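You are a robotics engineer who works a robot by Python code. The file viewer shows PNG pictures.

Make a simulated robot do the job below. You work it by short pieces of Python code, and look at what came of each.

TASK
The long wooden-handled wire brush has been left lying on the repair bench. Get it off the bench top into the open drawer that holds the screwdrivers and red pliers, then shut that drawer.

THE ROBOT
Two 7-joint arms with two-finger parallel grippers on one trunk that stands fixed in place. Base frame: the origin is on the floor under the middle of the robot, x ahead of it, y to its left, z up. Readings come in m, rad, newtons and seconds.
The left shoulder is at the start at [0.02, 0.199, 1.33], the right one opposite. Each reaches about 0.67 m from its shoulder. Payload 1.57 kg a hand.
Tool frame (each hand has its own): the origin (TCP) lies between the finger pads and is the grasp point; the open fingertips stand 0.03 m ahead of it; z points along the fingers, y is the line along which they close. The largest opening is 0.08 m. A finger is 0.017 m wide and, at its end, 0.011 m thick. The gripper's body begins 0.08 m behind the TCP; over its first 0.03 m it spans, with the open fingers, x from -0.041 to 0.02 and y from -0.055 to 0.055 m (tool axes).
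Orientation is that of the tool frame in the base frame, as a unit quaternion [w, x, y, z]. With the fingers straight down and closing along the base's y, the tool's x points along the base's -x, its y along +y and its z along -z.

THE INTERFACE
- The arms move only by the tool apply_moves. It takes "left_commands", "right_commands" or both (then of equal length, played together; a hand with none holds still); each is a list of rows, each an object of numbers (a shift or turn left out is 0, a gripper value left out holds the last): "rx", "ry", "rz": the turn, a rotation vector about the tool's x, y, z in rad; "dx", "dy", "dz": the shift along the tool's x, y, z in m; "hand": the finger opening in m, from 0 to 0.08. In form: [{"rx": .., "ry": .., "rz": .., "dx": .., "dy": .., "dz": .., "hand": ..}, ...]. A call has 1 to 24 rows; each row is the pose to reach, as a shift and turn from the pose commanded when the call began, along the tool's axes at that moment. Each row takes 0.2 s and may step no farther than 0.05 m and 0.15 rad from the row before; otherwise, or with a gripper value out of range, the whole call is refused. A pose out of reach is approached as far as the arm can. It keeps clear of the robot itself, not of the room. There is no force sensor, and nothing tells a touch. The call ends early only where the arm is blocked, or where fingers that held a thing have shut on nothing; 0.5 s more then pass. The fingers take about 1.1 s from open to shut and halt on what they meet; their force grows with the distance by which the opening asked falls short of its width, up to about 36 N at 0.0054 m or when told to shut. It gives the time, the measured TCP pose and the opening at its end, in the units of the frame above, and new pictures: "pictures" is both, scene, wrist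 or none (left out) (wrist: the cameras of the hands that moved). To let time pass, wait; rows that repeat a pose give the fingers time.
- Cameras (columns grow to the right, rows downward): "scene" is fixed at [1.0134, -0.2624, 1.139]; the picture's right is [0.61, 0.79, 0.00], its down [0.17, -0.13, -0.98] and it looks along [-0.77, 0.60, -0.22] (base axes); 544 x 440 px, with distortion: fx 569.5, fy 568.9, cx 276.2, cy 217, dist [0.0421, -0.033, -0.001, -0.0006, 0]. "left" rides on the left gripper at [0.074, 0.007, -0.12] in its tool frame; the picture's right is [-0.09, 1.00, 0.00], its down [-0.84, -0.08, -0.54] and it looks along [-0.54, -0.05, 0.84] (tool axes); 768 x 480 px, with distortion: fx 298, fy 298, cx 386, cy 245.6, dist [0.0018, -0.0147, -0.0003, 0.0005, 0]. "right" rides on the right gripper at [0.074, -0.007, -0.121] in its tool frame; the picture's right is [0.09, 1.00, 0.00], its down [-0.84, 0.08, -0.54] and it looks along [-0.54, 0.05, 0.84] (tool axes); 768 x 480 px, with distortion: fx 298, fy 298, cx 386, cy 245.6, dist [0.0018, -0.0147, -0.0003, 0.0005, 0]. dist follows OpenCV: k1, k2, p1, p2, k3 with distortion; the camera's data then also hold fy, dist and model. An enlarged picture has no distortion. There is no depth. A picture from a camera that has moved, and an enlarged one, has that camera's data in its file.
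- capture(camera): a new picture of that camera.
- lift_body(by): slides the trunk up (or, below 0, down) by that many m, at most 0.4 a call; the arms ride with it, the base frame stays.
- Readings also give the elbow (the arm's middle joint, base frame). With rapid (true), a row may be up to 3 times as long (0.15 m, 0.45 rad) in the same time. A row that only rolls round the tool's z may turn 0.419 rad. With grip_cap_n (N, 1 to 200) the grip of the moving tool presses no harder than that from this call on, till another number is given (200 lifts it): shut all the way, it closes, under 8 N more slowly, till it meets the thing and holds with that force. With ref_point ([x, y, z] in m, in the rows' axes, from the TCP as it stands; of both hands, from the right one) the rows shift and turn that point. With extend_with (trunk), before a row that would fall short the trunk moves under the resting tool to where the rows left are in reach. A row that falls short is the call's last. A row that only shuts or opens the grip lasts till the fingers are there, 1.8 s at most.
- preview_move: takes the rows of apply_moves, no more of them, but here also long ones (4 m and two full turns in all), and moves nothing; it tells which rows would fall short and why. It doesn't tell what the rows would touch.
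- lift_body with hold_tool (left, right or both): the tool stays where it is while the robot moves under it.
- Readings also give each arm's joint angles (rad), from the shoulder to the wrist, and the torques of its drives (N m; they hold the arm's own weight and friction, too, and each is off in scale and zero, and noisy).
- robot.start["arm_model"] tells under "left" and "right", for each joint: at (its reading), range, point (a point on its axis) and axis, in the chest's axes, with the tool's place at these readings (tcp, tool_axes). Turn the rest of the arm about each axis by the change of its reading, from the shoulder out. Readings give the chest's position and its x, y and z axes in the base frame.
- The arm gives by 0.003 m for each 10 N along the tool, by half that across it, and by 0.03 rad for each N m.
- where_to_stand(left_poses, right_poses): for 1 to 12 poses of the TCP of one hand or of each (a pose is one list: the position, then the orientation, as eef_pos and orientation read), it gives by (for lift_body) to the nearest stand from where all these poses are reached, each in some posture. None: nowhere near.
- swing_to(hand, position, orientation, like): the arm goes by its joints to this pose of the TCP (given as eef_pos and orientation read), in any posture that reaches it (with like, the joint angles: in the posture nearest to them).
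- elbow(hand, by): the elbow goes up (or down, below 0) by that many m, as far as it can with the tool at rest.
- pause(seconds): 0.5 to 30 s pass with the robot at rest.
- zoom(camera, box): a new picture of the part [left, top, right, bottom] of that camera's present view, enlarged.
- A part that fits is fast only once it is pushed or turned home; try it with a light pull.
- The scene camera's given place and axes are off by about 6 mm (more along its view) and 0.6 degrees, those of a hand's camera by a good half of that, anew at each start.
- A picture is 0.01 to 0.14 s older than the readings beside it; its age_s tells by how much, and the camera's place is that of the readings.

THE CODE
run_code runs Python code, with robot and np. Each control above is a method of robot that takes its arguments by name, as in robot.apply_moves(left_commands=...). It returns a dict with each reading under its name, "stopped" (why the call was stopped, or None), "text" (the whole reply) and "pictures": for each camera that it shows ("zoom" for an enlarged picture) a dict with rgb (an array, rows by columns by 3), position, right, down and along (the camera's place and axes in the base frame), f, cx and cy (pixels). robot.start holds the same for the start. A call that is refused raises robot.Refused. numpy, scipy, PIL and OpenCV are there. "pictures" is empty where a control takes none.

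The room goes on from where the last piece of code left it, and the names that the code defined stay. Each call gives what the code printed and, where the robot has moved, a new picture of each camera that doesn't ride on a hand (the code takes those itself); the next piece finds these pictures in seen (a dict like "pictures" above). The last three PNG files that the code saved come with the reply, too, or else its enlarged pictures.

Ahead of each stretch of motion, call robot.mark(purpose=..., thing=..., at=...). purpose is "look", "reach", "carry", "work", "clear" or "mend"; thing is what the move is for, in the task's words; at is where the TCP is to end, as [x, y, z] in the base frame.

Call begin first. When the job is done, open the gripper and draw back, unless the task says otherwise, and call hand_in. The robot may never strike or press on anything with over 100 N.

Request:
begin()

```text
The code runs in /workdir/runs/start0.
t: 0.0
left_eef_pos: [0.275, 0.4025, 1.1997]
left_orientation: [0.0, 0.0, 1.0, 0.0]
left_finger_gap: 0.08
left_joint angles: [0.887, 1.401, -0.464, 1.747, 1.534, -2.011, 0.278]
left_joint torques: [5.07, 4.71, 3.68, 0.39, -0.01, 0.04, 0.0]
left_elbow: [0.0756, 0.4308, 1.315]
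right_eef_pos: [0.3493, 0.0012, 1.1285]
right_orientation: [-0.001, 0.0, 1.0, 0.0]
right_finger_gap: 0.08
right_joint angles: [1.461, 0.112, -1.386, 1.403, -1.709, 1.721, -1.869]
right_joint torques: [8.18, -0.09, 3.04, 0.84, 0.02, -0.05, -0.08]
right_elbow: [0.2611, -0.2, 1.3094]
trunk travel left (down, up): [-0.705, 0.535]
chest position: [-0.0005, 0.0006, 1.3301]
chest axes: [[1.0, 0.0, 0.0], [0.0, 1.0, 0.0], [0.0, 0.0, 1.0]]
at 0 s; pictures: scene
```

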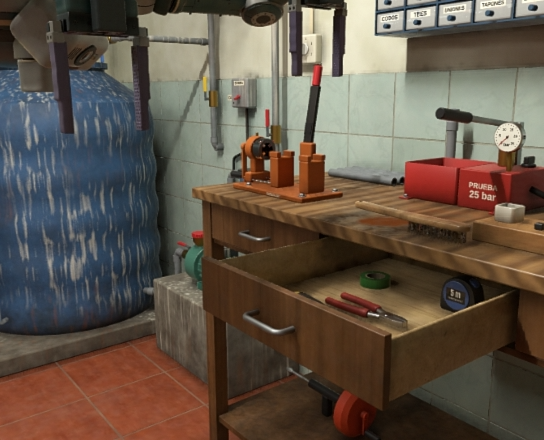

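```python
from PIL import Image
import json
print({k:v for k,v in robot.start.items() if k not in('pictures','text')})
def save(p,name,scale=1):
    im=Image.fromarray(p['rgb'])
    if scale!=1: im=im.resize((int(im.width*scale),int(im.height*scale)),Image.LANCZOS)
    im.save(name)
P={}
for c in ['left','right','scene']:
    r=robot.capture(camera=c)
    p=r['pictures'][c]; P[c]=p
    print(c,{k:v for k,v in p.items() if k!='rgb'})
    save(p,c+'0.png',2 if c=='scene' else 1.5)
```

```text
{'stopped': None, 't': 0.0, 'left_eef_pos': [0.275, 0.4025, 1.1997], 'left_orientation': [0.0, 0.0, 1.0, 0.0], 'left_finger_gap': 0.08, 'left_joint angles': [0.887, 1.401, -0.464, 1.747, 1.534, -2.011, 0.278], 'left_joint torques': [5.07, 4.71, 3.68, 0.39, -0.01, 0.04, 0.0], 'left_elbow': [0.0756, 0.4308, 1.315], 'right_eef_pos': [0.3493, 0.0012, 1.1285], 'right_orientation': [-0.001, 0.0, 1.0, 0.0], 'right_finger_gap': 0.08, 'right_joint angles': [1.461, 0.112, -1.386, 1.403, -1.709, 1.721, -1.869], 'right_joint torques': [8.18, -0.09, 3.04, 0.84, 0.02, -0.05, -0.08], 'right_elbow': [0.2611, -0.2, 1.3094], 'trunk travel left (down, up)': [-0.705, 0.535], 'chest position': [-0.0005, 0.0006, 1.3301], 'chest axes': [[1.0, 0.0, 0.0], [0.0, 1.0, 0.0], [0.0, 0.0, 1.0]], 'arm_model': {'left': {'at': [0.8861, 1.4015, -0.46496, 1.74777, 1.53502, -2.0101, 0.27733], 'range': [[-1.15192, 2.96706], [-0.40143, 2.56563], [-2.56563, 2.56563], [0.03491, 2.51327], [-2.86234, 2.86234], [-2.00713, 2.00713], [-3.00197, 3.00197]], 'point': [[0.02, 0.1378, 0.0], [0.02, 0.1989, 0.0], [0.0294, 0.2697, -0.0076], [0.075, 0.4327, -0.0147], [0.144, 0.4403, 0.0145], [0.2747, 0.4031, 0.0784], [0.2747, 0.4031, 0.0234]], 'axis': [[0.0, -1.0, 0.0], [0.6324, 0.0, 0.7747], [-0.1305, -0.9857, 0.1065], [0.399, -0.1506,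 -0.9045], [-0.8705, 0.2479, -0.4253], [-0.2738, -0.9618, -0.0003], [-0.0001, -0.0003, 1.0]], 'slides': [False, False, False, False, False, False, False], 'tcp': [0.2748, 0.4031, -0.1316], 'tool_axes': [[-1.0, 0.0, -0.0001], [0.0, 1.0, 0.0003], [0.0001, 0.0003, -1.0]]}, 'right': {'at': [1.46014, 0.111, -1.38562, 1.40377, -1.70938, 1.72142, -1.86942], 'range': [[-1.15192, 2.96706], [-0.40143, 2.56563], [-2.56563, 2.56563], [0.03491, 2.51327], [-2.86234, 2.86234], [-2.00713, 2.00713], [-3.00197, 3.00197]], 'point': [[0.02, -0.1378, 0.0], [0.02, -0.1989, 0.0], [0.0909, -0.2069, -0.0079], [0.2596, -0.1999, -0.0218], [0.3052, -0.1402, -0.0147], [0.3489, 0.0017, 0.0078], [0.3488, 0.0017, -0.0472]], 'axis': [[0.0, -1.0, 0.0], [-0.1105, 0.0, -0.9939], [0.9878, -0.1108, -0.1098], [0.0883, -0.183, 0.9791], [0.291, 0.9448, 0.1503], [-0.9557, 0.2943, 0.0002], [-0.0001, 0.0003, -1.0]], 'slides': [False, False, False, False, False, False, False], 'tcp': [0.3488, 0.0017, -0.2022], 'tool_axes': [[-1.0, 0.0, 0.0001], [0.0, 1.0, 0.0003], [-0.0001, 0.0003, -1.0]]}}}
left {'position': array([0.2004, 0.4105, 1.3183]), 'right': array([9.150e-02, 9.958e-01, 8.000e-04]), 'down': array([ 0.8363, -0.0773,  0.5429]), 'along': array([ 0.5407, -0.049 , -0.8398]), 'f': 298.0, 'cx': 386.0, 'cy': 245.6, 'fy': 298.0, 'dist': array([ 0.0018, -0.0147, -0.0003,  0.0005,  0.    ]), 'model': 'radial', 'age_s': 0.123}
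right {'position': array([ 0.2756, -0.0033,  1.2463]), 'right': array([-9.180e-02,  9.958e-01, -1.000e-04]), 'down': array([0.8372, 0.0772, 0.5414]), 'along': array([ 0.5392,  0.0496, -0.8407]), 'f': 298.0, 'cx': 386.0, 'cy': 245.6, 'fy': 298.0, 'dist': array([ 0.0018, -0.0147, -0.0003,  0.0005,  0.    ]), 'model': 'radial', 'age_s': 0.112}
scene {'position': array([ 1.0134, -0.2624,  1.139 ]), 'right': array([0.6119, 0.7909, 0.    ]), 'down': array([ 0.173 , -0.1338, -0.9758]), 'along': array([-0.7718,  0.5971, -0.2187]), 'f': 569.5, 'cx': 276.2, 'cy': 217.0, 'fy': 568.9, 'dist': array([ 0.0421, -0.033 , -0.001 , -0.0006,  0.    ]), 'model': 'radial', 'age_s': 0.12}
at 0 s; pictures: left0.png, right0.png, scene0.png
```

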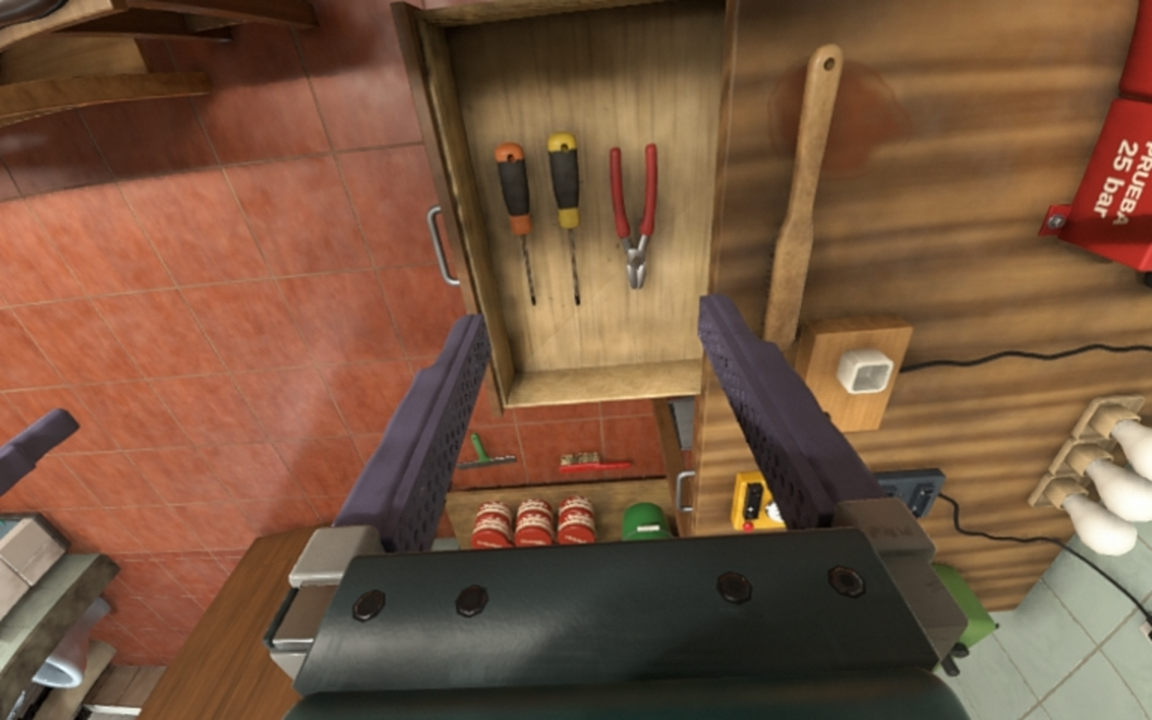

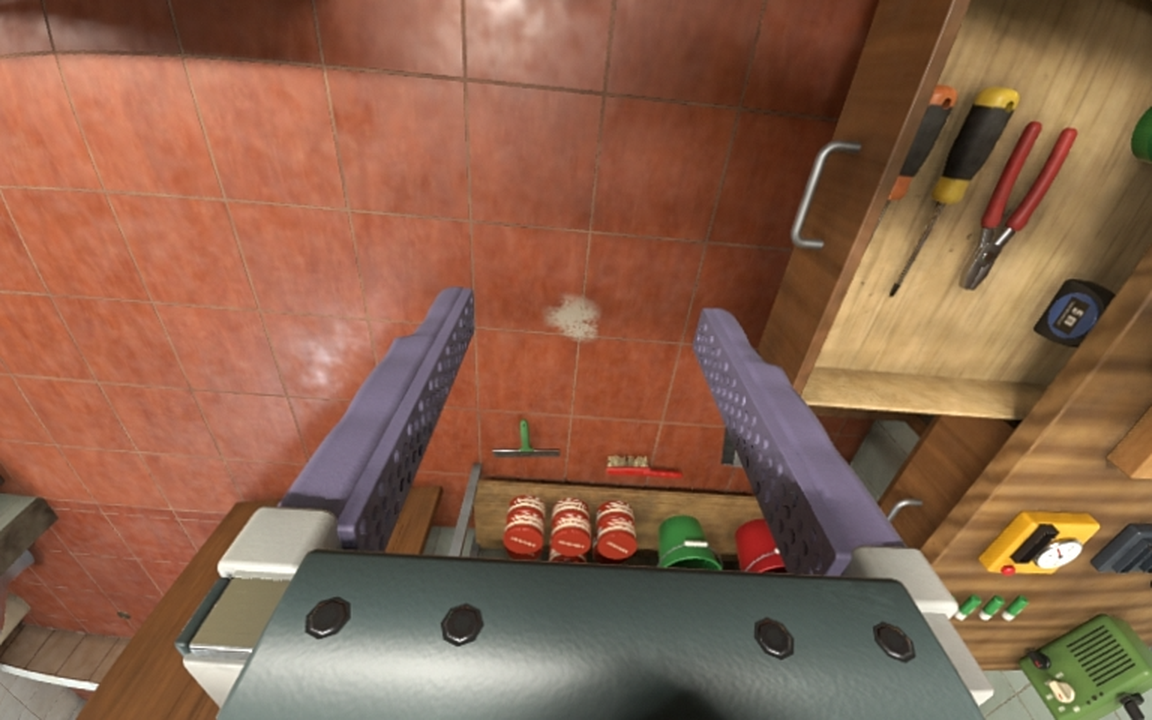

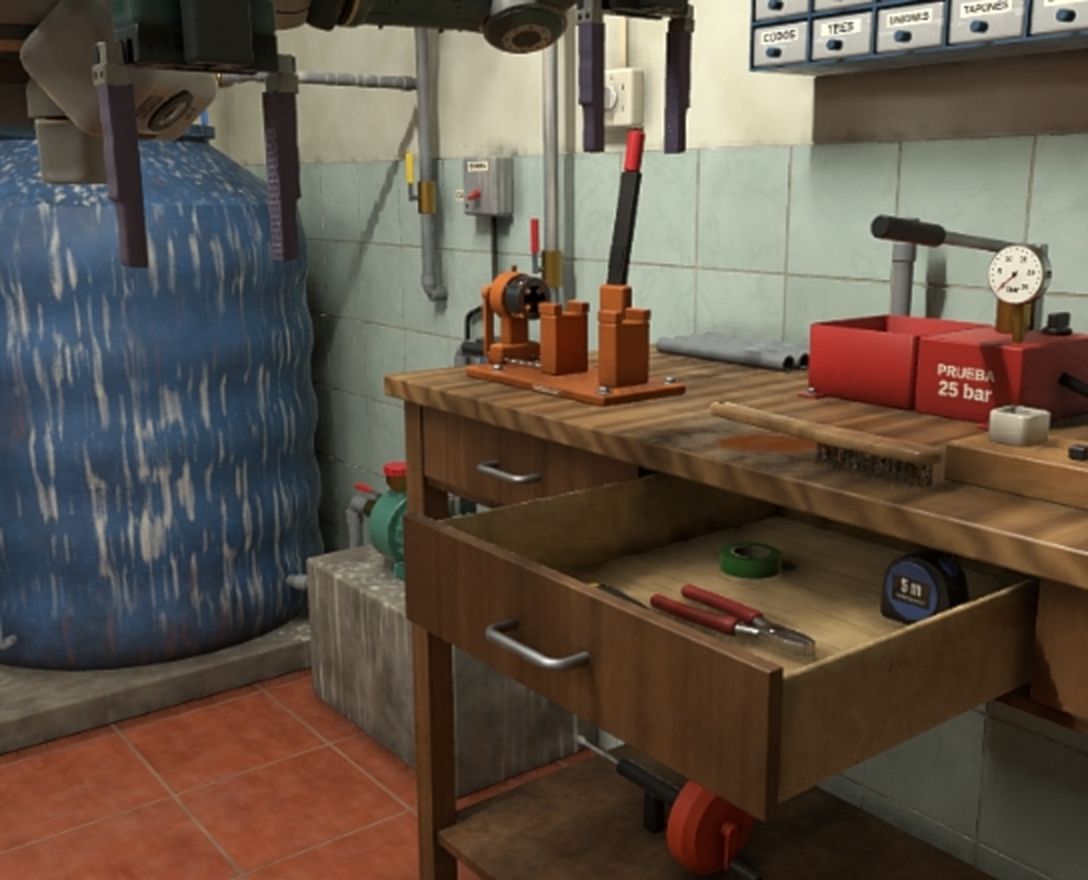

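```python
Z={}
def zoom(c,box,name):
    r=robot.zoom(camera=c,box=box); p=r['pictures']['zoom']; Z[name]=p
    print(name,p['rgb'].shape,{k:v for k,v in p.items() if k!='rgb'})
    save(p,name+'.png')
zoom('scene',[340,180,500,280],'sb')
zoom('left',[450,10,630,250],'lb')
zoom('scene',[190,220,544,420],'sd')
```

```text
sb (442, 544, 3) {'position': array([ 1.0134, -0.2624,  1.139 ]), 'right': array([0.6119, 0.7909, 0.    ]), 'down': array([ 0.173 , -0.1338, -0.9758]), 'along': array([-0.7718,  0.5971, -0.2187]), 'f': 1949.5, 'cx': -218.3, 'cy': 176.1, 'age_s': 0.12}
lb (480, 768, 3) {'position': array([0.2004, 0.4105, 1.3183]), 'right': array([9.150e-02, 9.958e-01, 8.000e-04]), 'down': array([ 0.8363, -0.0773,  0.5429]), 'along': array([ 0.5407, -0.049 , -0.8398]), 'f': 582.5, 'cx': 77.5, 'cy': 471.1, 'age_s': 0.123}
sd (442, 544, 3) {'position': array([ 1.0134, -0.2624,  1.139 ]), 'right': array([0.6119, 0.7909, 0.    ]), 'down': array([ 0.173 , -0.1338, -0.9758]), 'along': array([-0.7718,  0.5971, -0.2187]), 'f': 880.0, 'cx': 132.9, 'cy': 96.5, 'age_s': 0.12}
at 0 s; pictures: sb.png, lb.png, sd.png
```

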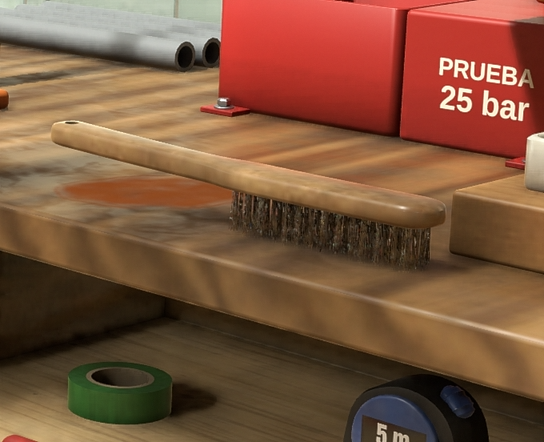

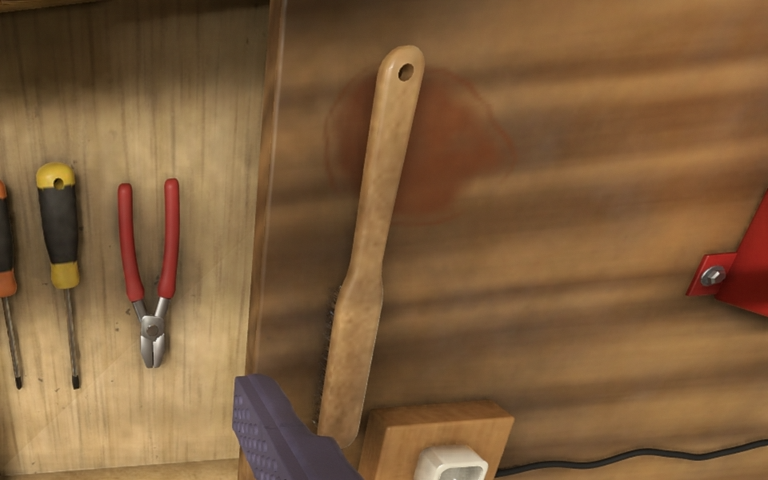

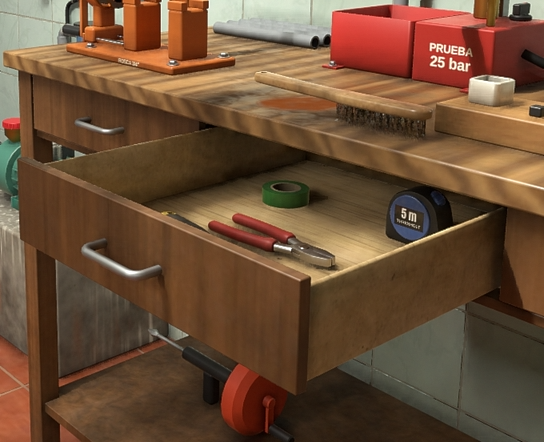

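```python
import cv2
def ray(p,uv):
    u,v=uv
    K=np.array([[p['f'],0,p['cx']],[0,p.get('fy',p['f']),p['cy']],[0,0,1.]])
    d=p.get('dist')
    if d is not None:
        x,y=cv2.undistortPoints(np.array([[[u,v]]],float),K,np.array(d,float))[0,0]
    else: x,y=(u-p['cx'])/p['f'],(v-p['cy'])/p.get('fy',p['f'])
    r=np.array(p['right'])*x+np.array(p['down'])*y+np.array(p['along'])
    return np.array(p['position']),r/np.linalg.norm(r)
def tri(*obs):
    A=np.zeros((3,3));b=np.zeros(3);rs=[]
    for p,uv in obs:
        o,d=ray(p,uv);M=np.eye(3)-np.outer(d,d);A+=M;b+=M@o;rs.append((o,M))
    X=np.linalg.solve(A,b)
    return X.round(4),[round(float(np.linalg.norm(M@(X-o))),4) for o,M in rs]
def onz(p,uv,z):
    o,d=ray(p,uv);return (o+d*(z-o[2])/d[2]).round(4)
def proj(p,X):
    X=np.atleast_2d(X)-np.array(p['position'])
    c=np.stack([X@np.array(p['right']),X@np.array(p['down']),X@np.array(p['along'])],1)
    K=np.array([[p['f'],0,p['cx']],[0,p.get('fy',p['f']),p['cy']],[0,0,1.]])
    d=p.get('dist'); d=np.zeros(5) if d is None else np.array(d,float)
    return cv2.projectPoints(c,np.zeros(3),np.zeros(3),K,d)[0][:,0]
L=lambda u,v:(P['left'],((u+.5)/1.5-.5,(v+.5)/1.5-.5))
Rr=lambda u,v:(P['right'],((u+.5)/1.5-.5,(v+.5)/1.5-.5))
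S=lambda u,v:(P['scene'],((u+.5)/2-.5,(v+.5)/2-.5))
print('hole',tri((Z['sb'],(71,122)),(Z['lb'],(406,71))))
print('head end',tri((Z['sb'],(440,207)),(Z['lb'],(337,443))))
print('red screw?',tri((Z['sb'],(224,102)),(Z['lb'],(713,275))))
print('block corner',tri((Z['sb'],(453,192)),(Z['lb'],(385,412))))
print('plier tip',tri(L(637,288),Rr(968,288),(Z['sd'],(333,262))))
print('plier h1',tri(L(615,149),Rr(1036,123),(Z['sd'],(210,224))))
print('plier h2',tri(L(651,145),Rr(1072,130),(Z['sd'],(234,217))))
print('screw tips',tri(L(578,304),Rr(893,295)))
print('screw butt',tri(L(562,134),Rr(1000,90)))
print('front top +x corner outer',tri(L(497,415),(Z['sd'],(301,280))))
print('front top -x corner outer',tri(L(391,3),(Z['sd'],(20,160))))
print('handle -x base',tri(L(441,208),Rr(858,148),(Z['sd'],(104,242))))
print('handle +x base',tri(L(459,283),Rr(822,244),(Z['sd'],(159,269))))
print('handle -x bend',tri(L(431,214),Rr(826,149),(Z['sd'],(85,250))))
print('handle +x bend',tri(L(446,279),Rr(797,240),(Z['sd'],(133,275))))
zoom('right',[500,0,768,300],'rd')
zoom('left',[250,0,510,290],'ld')
zoom('scene',[330,250,530,360],'sd2')
```

```text
hole (array([0.2027, 0.5945, 0.9134]), [0.0058, 0.0058])
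head end (array([0.4548, 0.5975, 0.9074]), [0.0026, 0.0026])
red screw? (array([0.2812, 0.6985, 0.9668]), [0.0609, 0.0609])
block corner (array([0.4343, 0.6353, 0.9043]), [0.0006, 0.0006])
plier tip (array([0.4371, 0.4658, 0.7554]), [0.0042, 0.0042, 0.0058])
plier h1 (array([0.2654, 0.4435, 0.7525]), [0.0054, 0.0046, 0.0067])
plier h2 (array([0.2654, 0.4846, 0.7528]), [0.005, 0.0049, 0.0072])
screw tips (array([0.4548, 0.3855, 0.7568]), [0.002, 0.002])
screw butt (array([0.2453, 0.3868, 0.7647]), [0.0034, 0.0034])
front top +x corner outer (array([0.5713, 0.2596, 0.8366]), [0.0051, 0.0051])
front top -x corner outer (array([0.1277, 0.254 , 0.8321]), [0.0025, 0.0025])
handle -x base (array([0.3057, 0.248 , 0.7924]), [0.005, 0.0079, 0.0058])
handle +x base (array([0.3954, 0.2483, 0.7932]), [0.006, 0.0082, 0.0058])
handle -x bend (array([0.3096, 0.2263, 0.7864]), [0.0053, 0.0043, 0.0059])
handle +x bend (array([0.3911, 0.2259, 0.7889]), [0.0021, 0.0053, 0.0063])
rd (480, 768, 3) {'position': array([ 0.2756, -0.0033,  1.2463]), 'right': array([-9.180e-02,  9.958e-01, -1.000e-04]), 'down': array([0.8372, 0.0772, 0.5414]), 'along': array([ 0.5392,  0.0496, -0.8407]), 'f': 421.6, 'cx': 70.1, 'cy': 399.1, 'age_s': 0.112}
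ld (480, 768, 3) {'position': array([0.2004, 0.4105, 1.3183]), 'right': array([9.150e-02, 9.958e-01, 8.000e-04]), 'down': array([ 0.8363, -0.0773,  0.5429]), 'along': array([ 0.5407, -0.049 , -0.8398]), 'f': 489.0, 'cx': 394.3, 'cy': 406.9, 'age_s': 0.123}
sd2 (442, 544, 3) {'position': array([ 1.0134, -0.2624,  1.139 ]), 'right': array([0.6119, 0.7909, 0.    ]), 'down': array([ 0.173 , -0.1338, -0.9758]), 'along': array([-0.7718,  0.5971, -0.2187]), 'f': 1560.9, 'cx': -147.4, 'cy': -20.3, 'age_s': 0.12}
at 0 s; pictures: rd.png, ld.png, sd2.png
```

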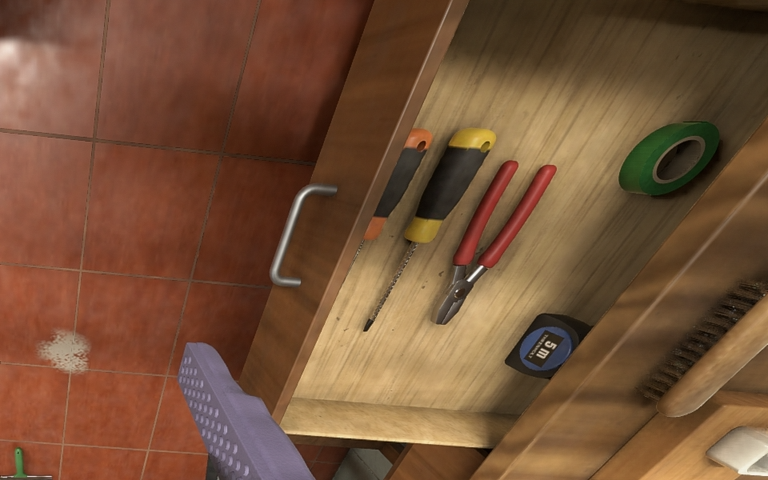

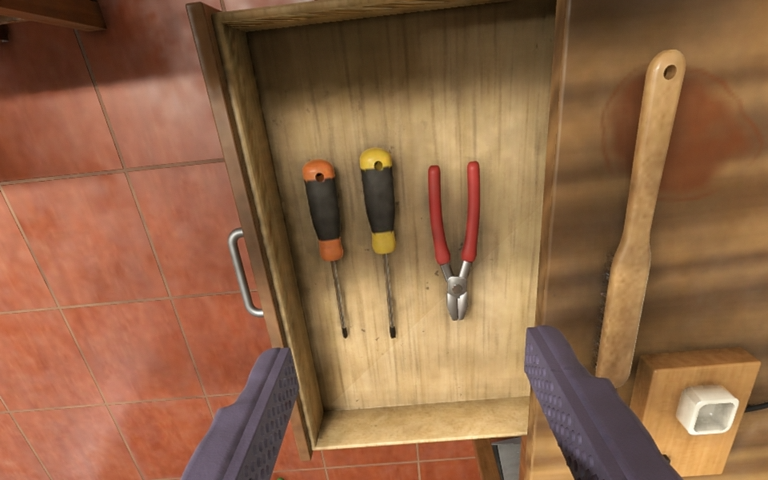

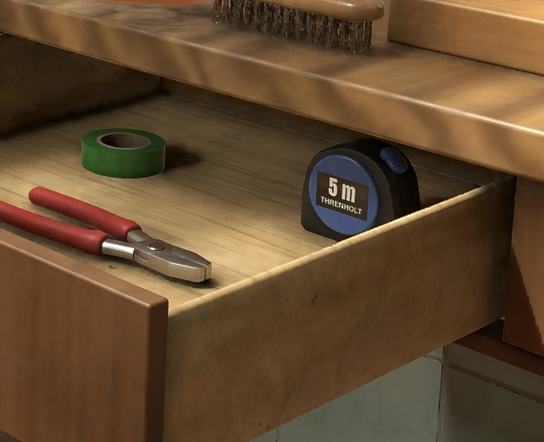

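```python
zoom('left',[310,80,460,215],'l1')
zoom('right',[570,45,740,205],'r1')
zoom('scene',[290,270,420,345],'s1')
```

```text
l1 (480, 768, 3) {'position': array([0.2004, 0.4105, 1.3183]), 'right': array([9.150e-02, 9.958e-01, 8.000e-04]), 'down': array([ 0.8363, -0.0773,  0.5429]), 'along': array([ 0.5407, -0.049 , -0.8398]), 'f': 1058.7, 'cx': 387.7, 'cy': 588.7, 'age_s': 0.123}
r1 (480, 768, 3) {'position': array([ 0.2756, -0.0033,  1.2463]), 'right': array([-9.180e-02,  9.958e-01, -1.000e-04]), 'down': array([0.8372, 0.0772, 0.5414]), 'along': array([ 0.5392,  0.0496, -0.8407]), 'f': 829.2, 'cx': -395.5, 'cy': 592.9, 'age_s': 0.112}
s1 (442, 544, 3) {'position': array([ 1.0134, -0.2624,  1.139 ]), 'right': array([0.6119, 0.7909, 0.    ]), 'down': array([ 0.173 , -0.1338, -0.9758]), 'along': array([-0.7718,  0.5971, -0.2187]), 'f': 2388.6, 'cx': -57.8, 'cy': -158.7, 'age_s': 0.12}
at 0 s; pictures: l1.png, r1.png, s1.png
```

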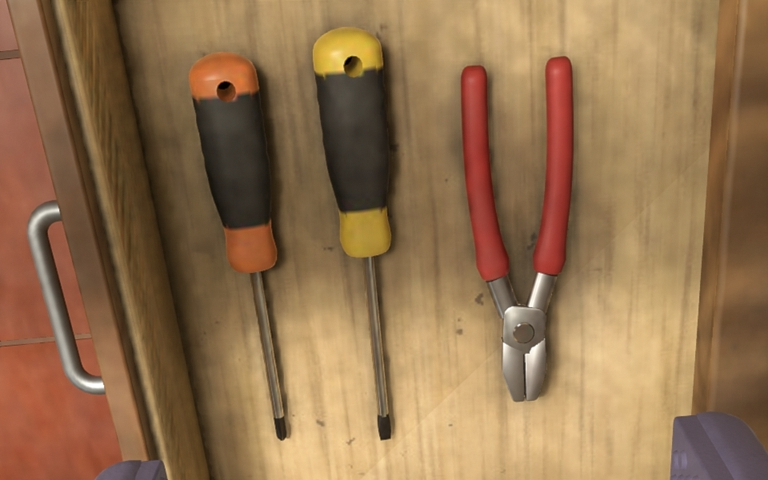

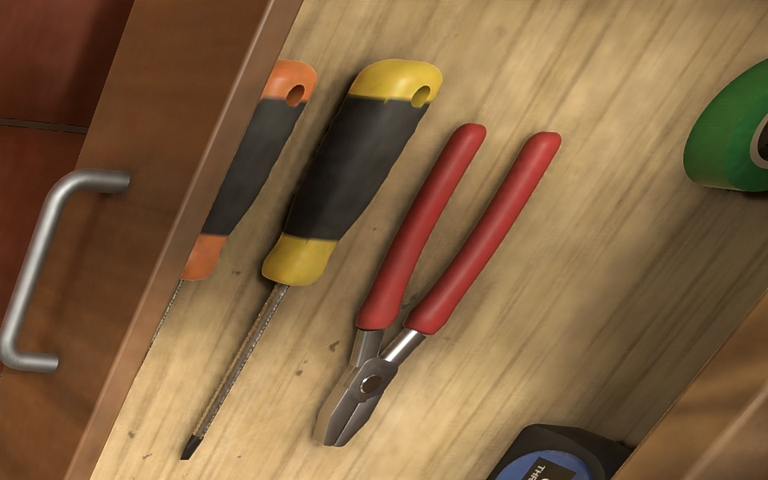

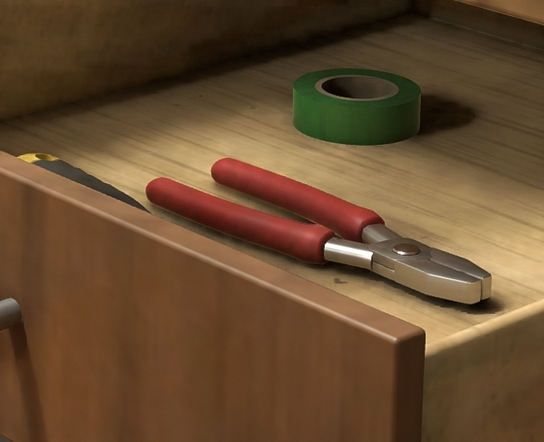

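```python
zoom('left',[270,130,400,290],'l2')
zoom('right',[490,80,620,300],'r2')
zoom('scene',[230,290,410,420],'s2')
```

```text
l2 (480, 768, 3) {'position': array([0.2004, 0.4105, 1.3183]), 'right': array([9.150e-02, 9.958e-01, 8.000e-04]), 'down': array([ 0.8363, -0.0773,  0.5429]), 'along': array([ 0.5407, -0.049 , -0.8398]), 'f': 893.6, 'cx': 537.0, 'cy': 346.8, 'age_s': 0.123}
r2 (480, 768, 3) {'position': array([ 0.2756, -0.0033,  1.2463]), 'right': array([-9.180e-02,  9.958e-01, -1.000e-04]), 'down': array([0.8372, 0.0772, 0.5414]), 'along': array([ 0.5392,  0.0496, -0.8407]), 'f': 644.8, 'cx': 16.0, 'cy': 361.7, 'age_s': 0.112}
s2 (442, 544, 3) {'position': array([ 1.0134, -0.2624,  1.139 ]), 'right': array([0.6119, 0.7909, 0.    ]), 'down': array([ 0.173 , -0.1338, -0.9758]), 'along': array([-0.7718,  0.5971, -0.2187]), 'f': 1724.7, 'cx': 139.6, 'cy': -196.3, 'age_s': 0.12}
at 0 s; pictures: l2.png, r2.png, s2.png
```

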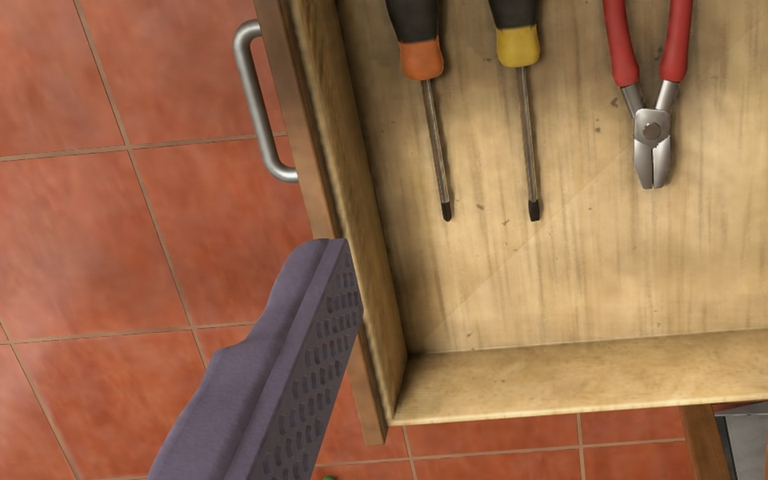

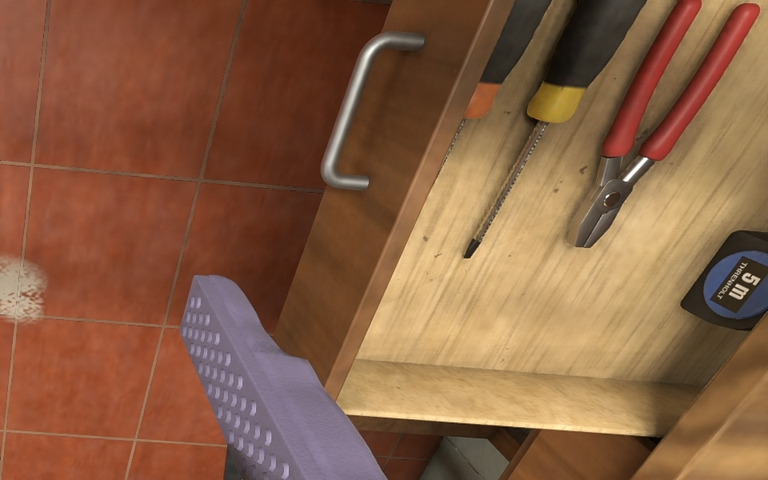

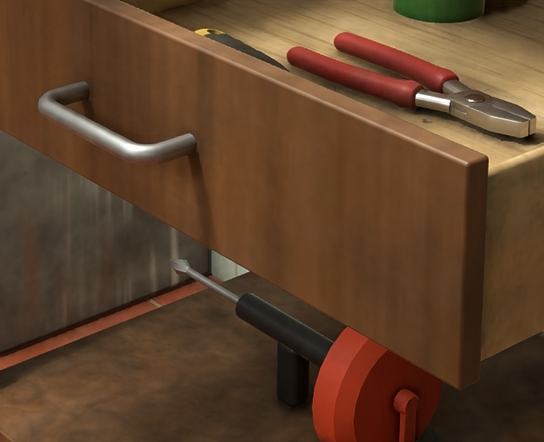

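```python
zoom('left',[470,130,630,300],'l3')
zoom('right',[660,160,768,330],'r3')
zoom('scene',[440,190,544,270],'s3')
```

```text
l3 (480, 768, 3) {'position': array([0.2004, 0.4105, 1.3183]), 'right': array([9.150e-02, 9.958e-01, 8.000e-04]), 'down': array([ 0.8363, -0.0773,  0.5429]), 'along': array([ 0.5407, -0.049 , -0.8398]), 'f': 835.7, 'cx': -78.4, 'cy': 326.3, 'age_s': 0.123}
r3 (480, 768, 3) {'position': array([ 0.2756, -0.0033,  1.2463]), 'right': array([-9.180e-02,  9.958e-01, -1.000e-04]), 'down': array([0.8372, 0.0772, 0.5414]), 'along': array([ 0.5392,  0.0496, -0.8407]), 'f': 801.0, 'cx': -526.4, 'cy': 241.0, 'age_s': 0.112}
s3 (442, 544, 3) {'position': array([ 1.0134, -0.2624,  1.139 ]), 'right': array([0.6119, 0.7909, 0.    ]), 'down': array([ 0.173 , -0.1338, -0.9758]), 'along': array([-0.7718,  0.5971, -0.2187]), 'f': 3017.3, 'cx': -865.2, 'cy': 151.7, 'age_s': 0.12}
at 0 s; pictures: l3.png, r3.png, s3.png
```

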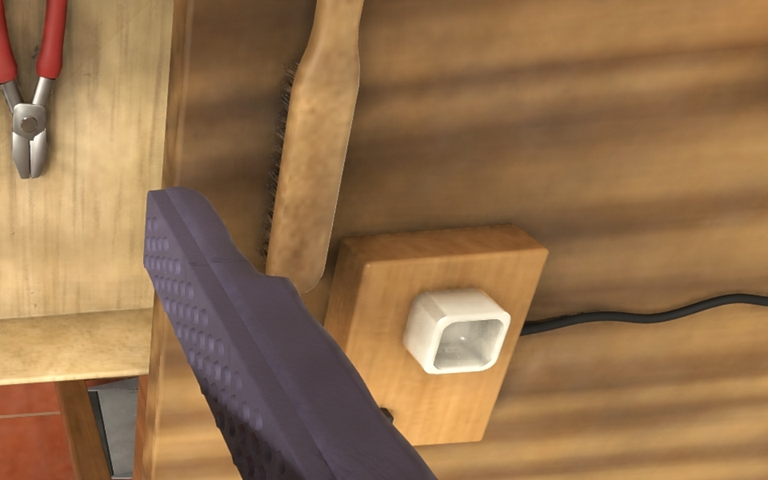

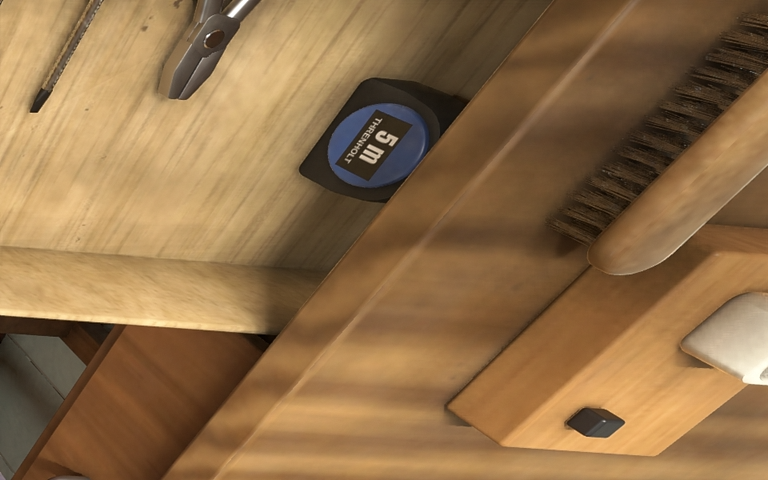

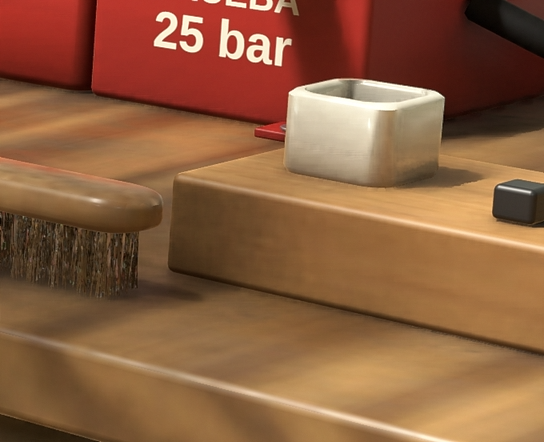

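```python
from scipy.optimize import least_squares
from scipy.spatial.transform import Rotation as Rot
camof=lambda n:{'l':'left','r':'right','s':'scene'}[n[0]]
Z['s0']=P['scene'];Z['l0']=P['left'];Z['r0']=P['right']
F={
'rivet':[('l1',(524,332)),('r1',(372,384)),('s1',(405,249))],
'yhole':[('l1',(352.5,66)),('r1',(421,96)),('s1',(42,157))],
'ohole':[('l1',(226,91)),('r1',(296,95))],
'ytip':[('l1',(385,439)),('r1',(184,459))],
'ph1':[('l1',(473.5,75)),('r1',(470,135)),('s1',(160,191))],
'ph2':[('l1',(558.5,66)),('r1',(544,143)),('s1',(224,171))],
'ptip':[('l1',(525,400)),('r1',(335,445)),('s1',(482,280))],
'speck1':[('l1',(479,298)),('r1',(333,347)),('s1',(339,281))],
'speck2':[('l1',(459,329)),('r1',(299,373))],
'speck3':[('l1',(320,423)),('r1',(129,433))],
'hb1':[('r2',(421,41)),('s2',(85,90))],
'hb2':[('r2',(366,183)),('s2',(190,142))],
'ftc':[('l2',(367,444)),('s2',(469,161))],
'ftc2':[('l2',(384,443)),('s2',(487,155))],
'hole':[('lb',(406,71.5)),('sb',(71,122))],
'blk':[('l3',(366,263)),('s3',(175,176))],
'blkb':[('l3',(341,238)),('s3',(168,268))],
'five':[('r3',(372,146)),('sd2',(341,194))],
'btn':[('r3',(597,423)),('s3',(522,200))],
}
known=[('s0',(66.5,133.3),(0.3493,0.0012-0.0455,1.0985)),('s0',(142.5,130.2),(0.3493,0.0012+0.0455,1.0985)),
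('s0',(296.7,75.7),(0.275,0.4025-0.0455,1.1697)),('s0',(337,76),(0.275,0.4025+0.0455,1.1697))]
for n,uv,X in known: print(uv,proj(Z[n],X))
cams=['left','right','scene']
def adj(p,d):
    q=dict(p);B=np.stack([p['right'],p['down'],p['along']],1)
    B2=B@Rot.from_rotvec(d[3:]).as_matrix()
    q['position']=np.array(p['position'])+B@d[:3];q['right'],q['down'],q['along']=B2.T
    return q
names=list(F)
X0=np.array([tri(*[(Z[n],uv) for n,uv in F[k]])[0] for k in names])
sig={'left':[.002]*3+[.004]*3,'right':[.002]*3+[.004]*3,'scene':[.004,.004,.007]+[.007]*3}
def res(v):
    D={c:v[6*i:6*i+6] for i,c in enumerate(cams)};X=v[18:].reshape(-1,3);r=[]
    for c in cams:r+=list(D[c]/np.array(sig[c]))
    for k,x in zip(names,X):
        for n,uv in F[k]:
            r+=list((proj(adj(Z[n],D[camof(n)]),x)[0]-uv)/Z[n]['f']/0.0015)
    for n,uv,x in known:
        r+=list((proj(adj(Z[n],D[camof(n)]),x)[0]-uv)/Z[n]['f']/0.002)
    return np.array(r)
s=least_squares(res,np.r_[np.zeros(18),X0.ravel()],loss='soft_l1')
D={c:s.x[6*i:6*i+6] for i,c in enumerate(cams)}
np.set_printoptions(suppress=True,precision=4)
print(D,s.cost)
for k,x in zip(names,s.x[18:].reshape(-1,3)):print(k,x)
A={n:adj(p,D[camof(n)]) for n,p in Z.items()}
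print(np.abs(s.fun).max())
```

```text
(66.5, 133.3) [[ 70.435757   125.04504298]]
(142.5, 130.2) [[145.08245247 122.53784289]]
(296.7, 75.7) [[299.47953052  69.80656375]]
(337, 76) [[339.85607157  70.82102695]]
{'left': array([-0.0025, -0.0006, -0.0055,  0.0018, -0.0036,  0.0008]), 'right': array([-0.0014,  0.0002,  0.0002, -0.0009, -0.0005, -0.0001]), 'scene': array([ 0.0009, -0.0056,  0.0024,  0.0042,  0.0032,  0.0051])} 8.573405966731547
rivet [0.3959 0.4624 0.7663]
yhole [0.2558 0.3853 0.7841]
ohole [0.2608 0.3258 0.7838]
ytip [0.4556 0.3813 0.7573]
ph1 [0.2685 0.4422 0.7589]
ph2 [0.2684 0.483  0.7587]
ptip [0.435  0.4625 0.7662]
speck1 [0.38   0.4398 0.7522]
speck2 [0.3967 0.4282 0.7518]
speck3 [0.4447 0.3441 0.7502]
hb1 [0.303  0.2543 0.7942]
hb2 [0.3934 0.2536 0.7956]
ftc [0.57   0.2558 0.846 ]
ftc2 [0.5702 0.2672 0.8457]
hole [0.2025 0.5943 0.9216]
blk [0.4401 0.632  0.914 ]
blkb [0.4406 0.6316 0.8822]
five [0.4473 0.5812 0.788 ]
btn [0.5481 0.657  0.9217]
2.747715944112675
at 0 s; pictures: none, as the robot has not moved
```

```python
def topview(p,z,xr,yr,name,s=2000,marks=()):
    xs=np.arange(xr[0],xr[1],1/s);ys=np.arange(yr[0],yr[1],1/s)
    Xg,Yg=np.meshgrid(xs,ys,indexing='ij')
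    Xw=np.stack([Xg.ravel(),Yg.ravel(),np.full(Xg.size,z)],1)
    uv=proj(p,Xw).reshape(len(xs),len(ys),2).astype(np.float32)
    im=cv2.remap(p['rgb'],uv[...,0],uv[...,1],cv2.INTER_CUBIC).copy()
    for x in np.arange(np.ceil(xr[0]/.05)*.05,xr[1],.05):
        r=int(round((x-xr[0])*s));cv2.line(im,(0,r),(im.shape[1],r),(0,255,255),1);cv2.putText(im,'x%.2f'%x,(2,r-2),0,.45,(255,255,255),1)
    for y in np.arange(np.ceil(yr[0]/.05)*.05,yr[1],.05):
        c=int(round((y-yr[0])*s));cv2.line(im,(c,0),(c,im.shape[0]),(0,255,255),1);cv2.putText(im,'y%.2f'%y,(c+2,12),0,.45,(255,255,255),1)
    for m in marks: cv2.circle(im,(int((m[1]-yr[0])*s),int((m[0]-xr[0])*s)),4,(255,0,255),-1)
    Image.fromarray(im).save(name)
topview(A['l0'],0.758,(0.1,0.6),(0.22,0.72),'t1.png')
topview(A['rd'],0.753,(0.1,0.6),(0.25,0.75),'t2.png')
topview(A['lb'],0.917,(0.15,0.5),(0.48,0.72),'t3.png',3000)
print('bench edge top',[onz(A['lb'],uv,0.88) for uv in[(283,5),(266,200),(253,360)]])
print('bench edge scene',[onz(A['s3'],uv,0.88) for uv in[(0,331),(410,441)]],[onz(A['r3'],uv,0.88) for uv in[(635,0),(215,478)]])
def ony(p,uv,y):
    o,d=ray(p,uv);return (o+d*(y-o[1])/d[1]).round(4)
print('bench underside',[ony(A['r3'],uv,.53) for uv in[(553,0),(165,472)]],ony(A['s3'],(0,414),.53))
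print('floor corner',onz(A['l2'],(409,355),.751),onz(A['ld'],(247,32),.751),'back',onz(A['sd2'],(160,93),.751))
print('side top',tri((A['l2'],(392,425)),(A['s2'],(488,172))))
print('tape',tri((A['s1'],(358,86)),(A['rd'],(682,160))))
print('bristle bottoms',onz(A['sb'],(232,225),.88),onz(A['sb'],(412,270),.88),onz(A['r3'],(552,225),.88))
```

```text
bench edge top [array([0.1627, 0.5338, 0.88  ]), array([0.2695, 0.5323, 0.88  ]), array([0.3877, 0.5313, 0.88  ])]
bench edge scene [array([0.448 , 0.5291, 0.88  ]), array([0.5901, 0.5241, 0.88  ])] [array([0.3327, 0.5314, 0.88  ]), array([0.6544, 0.5303, 0.88  ])]
bench underside [array([0.3405, 0.53  , 0.8538]), array([0.6793, 0.53  , 0.8532])] [0.4493 0.53   0.8524]
floor corner [0.5614 0.2744 0.751 ] [0.1369 0.2752 0.751 ] back [0.1366 0.7637 0.751 ]
side top (array([0.5649, 0.2729, 0.8343]), [0.0009, 0.0009])
tape (array([0.2481, 0.5947, 0.7717]), [0.0001, 0.0001])
bristle bottoms [0.3248 0.5968 0.88  ] [0.4455 0.5921 0.88  ] [0.448  0.5922 0.88  ]
at 0 s; pictures: t1.png, t2.png, t3.png
```

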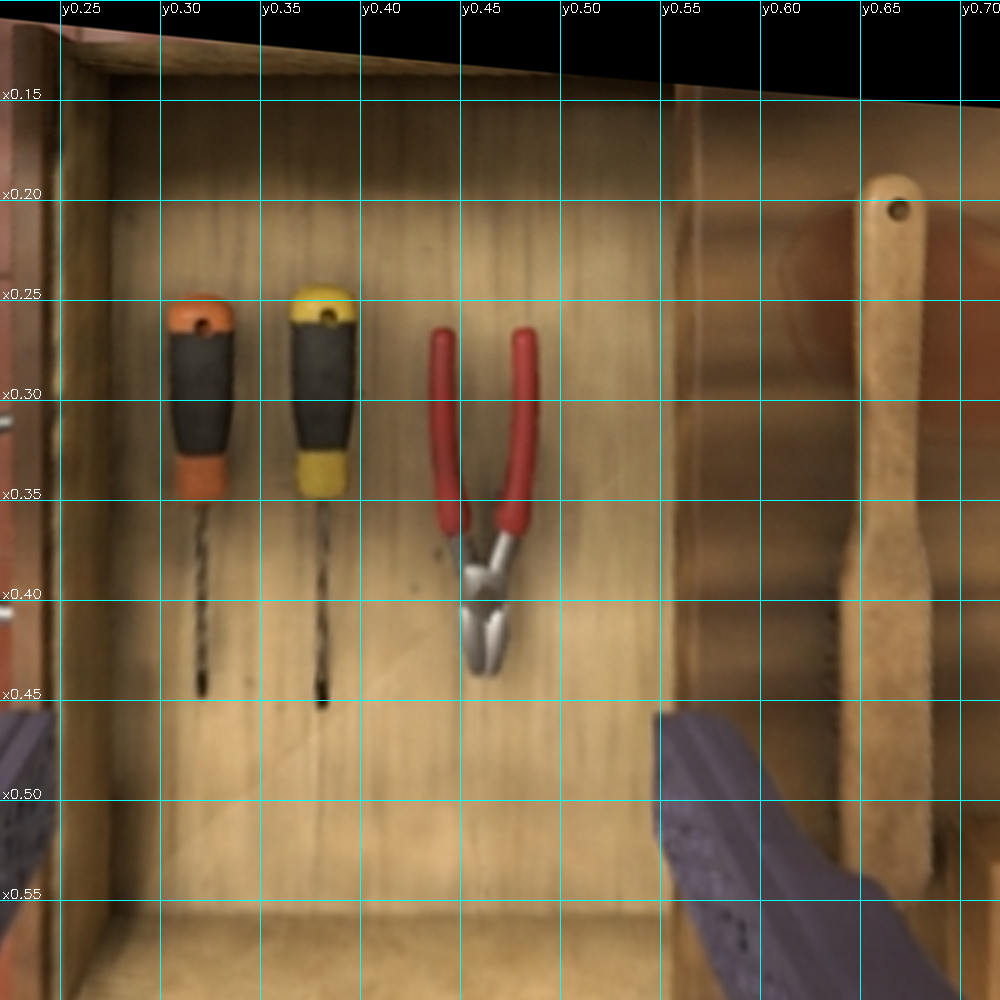

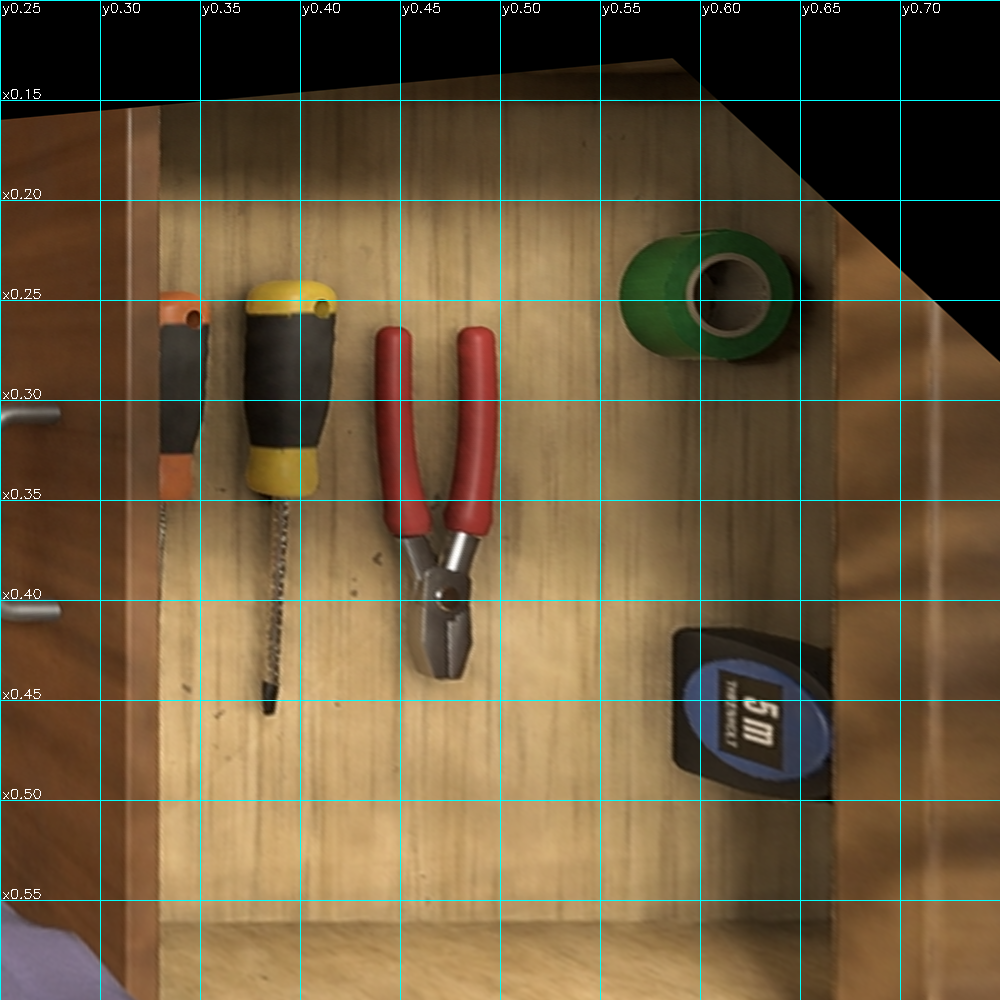

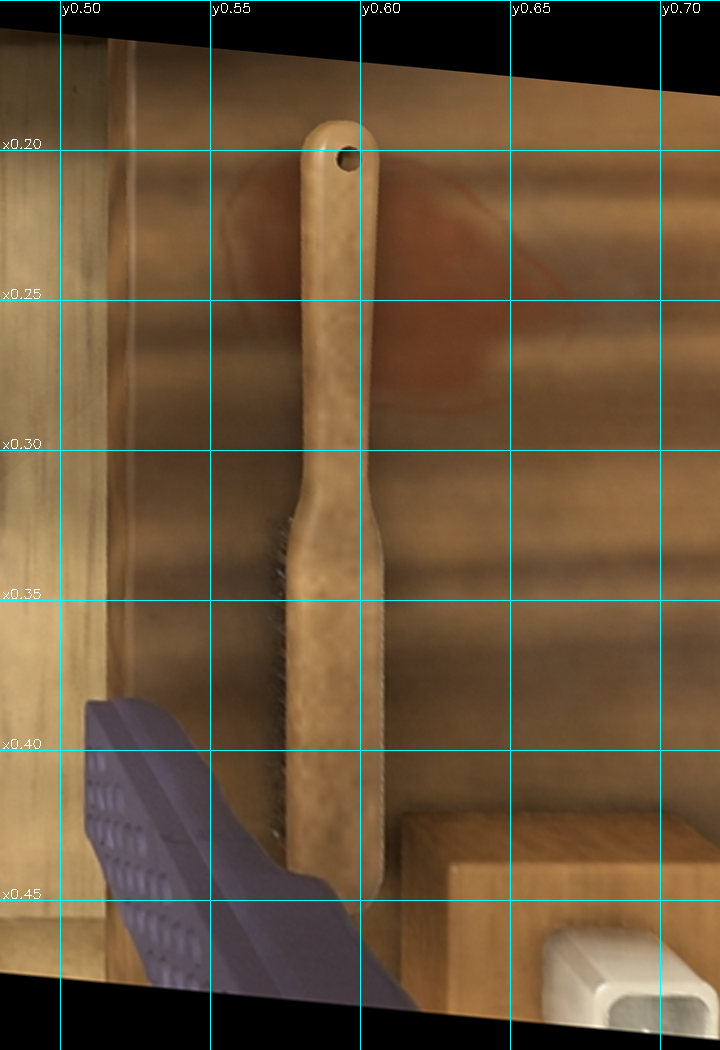

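```python
S2=lambda u,v:((u+.5)/2-.5,(v+.5)/2-.5)
L2=lambda u,v:((u+.5)/1.5-.5,(v+.5)/1.5-.5)
print('threader base',[onz(A['s0'],S2(*uv),.88) for uv in[(467,377),(605,405),(685,393)]],'post',onz(A['s0'],S2(622,385),.89))
print('lever top',ony(A['s0'],S2(635,130),.64))
print('red box',[onz(A['s0'],S2(*uv),.88) for uv in[(810,396),(915,412)]])
print('other handle',[onz(A['sd'],uv,.795) for uv in[(88,119),(77,123),(108,132),(122,129)]])
print('other handle +x',tri((A['l0'],L2(679,478)),(A['r0'],L2(900,505))))
def tool(yaw,tilt):
    # yaw 0: closing along y, fingers lean toward +x by tilt
    R0=np.diag([-1.,1,-1])
    return Rot.from_euler('z',yaw,degrees=True).as_matrix()@Rot.from_euler('y',-tilt,degrees=True).as_matrix()@R0
def quat(R):
    x,y,z,w=Rot.from_matrix(R).as_quat();return [w,x,y,z]
def Rq(q): return Rot.from_quat([q[1],q[2],q[3],q[0]]).as_matrix()
pose=lambda p,R:[float(v) for v in list(p)+quat(R)]
for t in (20,25,30):
    R=tool(0,t);g=np.array([.295,.593,.913])-R[:,2]*.01
    print(t,R[:,2],g,robot.where_to_stand(left_poses=[pose(g,R)])['text'])
    print(robot.where_to_stand(left_poses=[pose(g,R),pose(g+[0,0,.06],R),pose([.188,.345,.87],tool(90,t-15)),pose([.188,.43,.793],tool(90,t)),pose([.35,.19,.81],tool(90,10)),pose([.35,.51,.81],tool(90,30))])['text'])
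zoom('scene',[0,0,180,150],'sg')
zoom('scene',[190,170,340,270],'so')
```

```text
threader base [array([-0.3095,  0.6168,  0.88  ]), array([-0.0291,  0.6317,  0.88  ]), array([-0.026 ,  0.7647,  0.88  ])] post [-0.0797  0.7038  0.89  ]
lever top [0.0106 0.64   1.203 ]
red box [array([0.0897, 0.8713, 0.88  ]), array([0.2348, 0.884 , 0.88  ])]
other handle [array([-0.1518,  0.5518,  0.795 ]), array([-0.1408,  0.5223,  0.795 ]), array([-0.0627,  0.5273,  0.795 ]), array([-0.0638,  0.5556,  0.795 ])]
other handle +x (array([0.761 , 0.5195, 0.799 ]), [0.0004, 0.0004])
20 [ 0.342   0.     -0.9397] [0.2916 0.593  0.9224] by: None
by: None
25 [ 0.4226  0.     -0.9063] [0.2908 0.593  0.9221] by: -0.2
by: -0.2
30 [ 0.5    0.    -0.866] [0.29   0.593  0.9217] by: -0.2
by: -0.2
sg (442, 544, 3) {'position': array([ 1.0134, -0.2624,  1.139 ]), 'right': array([0.6119, 0.7909, 0.    ]), 'down': array([ 0.173 , -0.1338, -0.9758]), 'along': array([-0.7718,  0.5971, -0.2187]), 'f': 1685.5, 'cx': 814.1, 'cy': 637.9, 'age_s': 0.12}
so (442, 544, 3) {'position': array([ 1.0134, -0.2624,  1.139 ]), 'right': array([0.6119, 0.7909, 0.    ]), 'down': array([ 0.173 , -0.1338, -0.9758]), 'along': array([-0.7718,  0.5971, -0.2187]), 'f': 2067.4, 'cx': 312.5, 'cy': 209.7, 'age_s': 0.12}
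at 0 s; pictures: scene, sg.png, so.png
```

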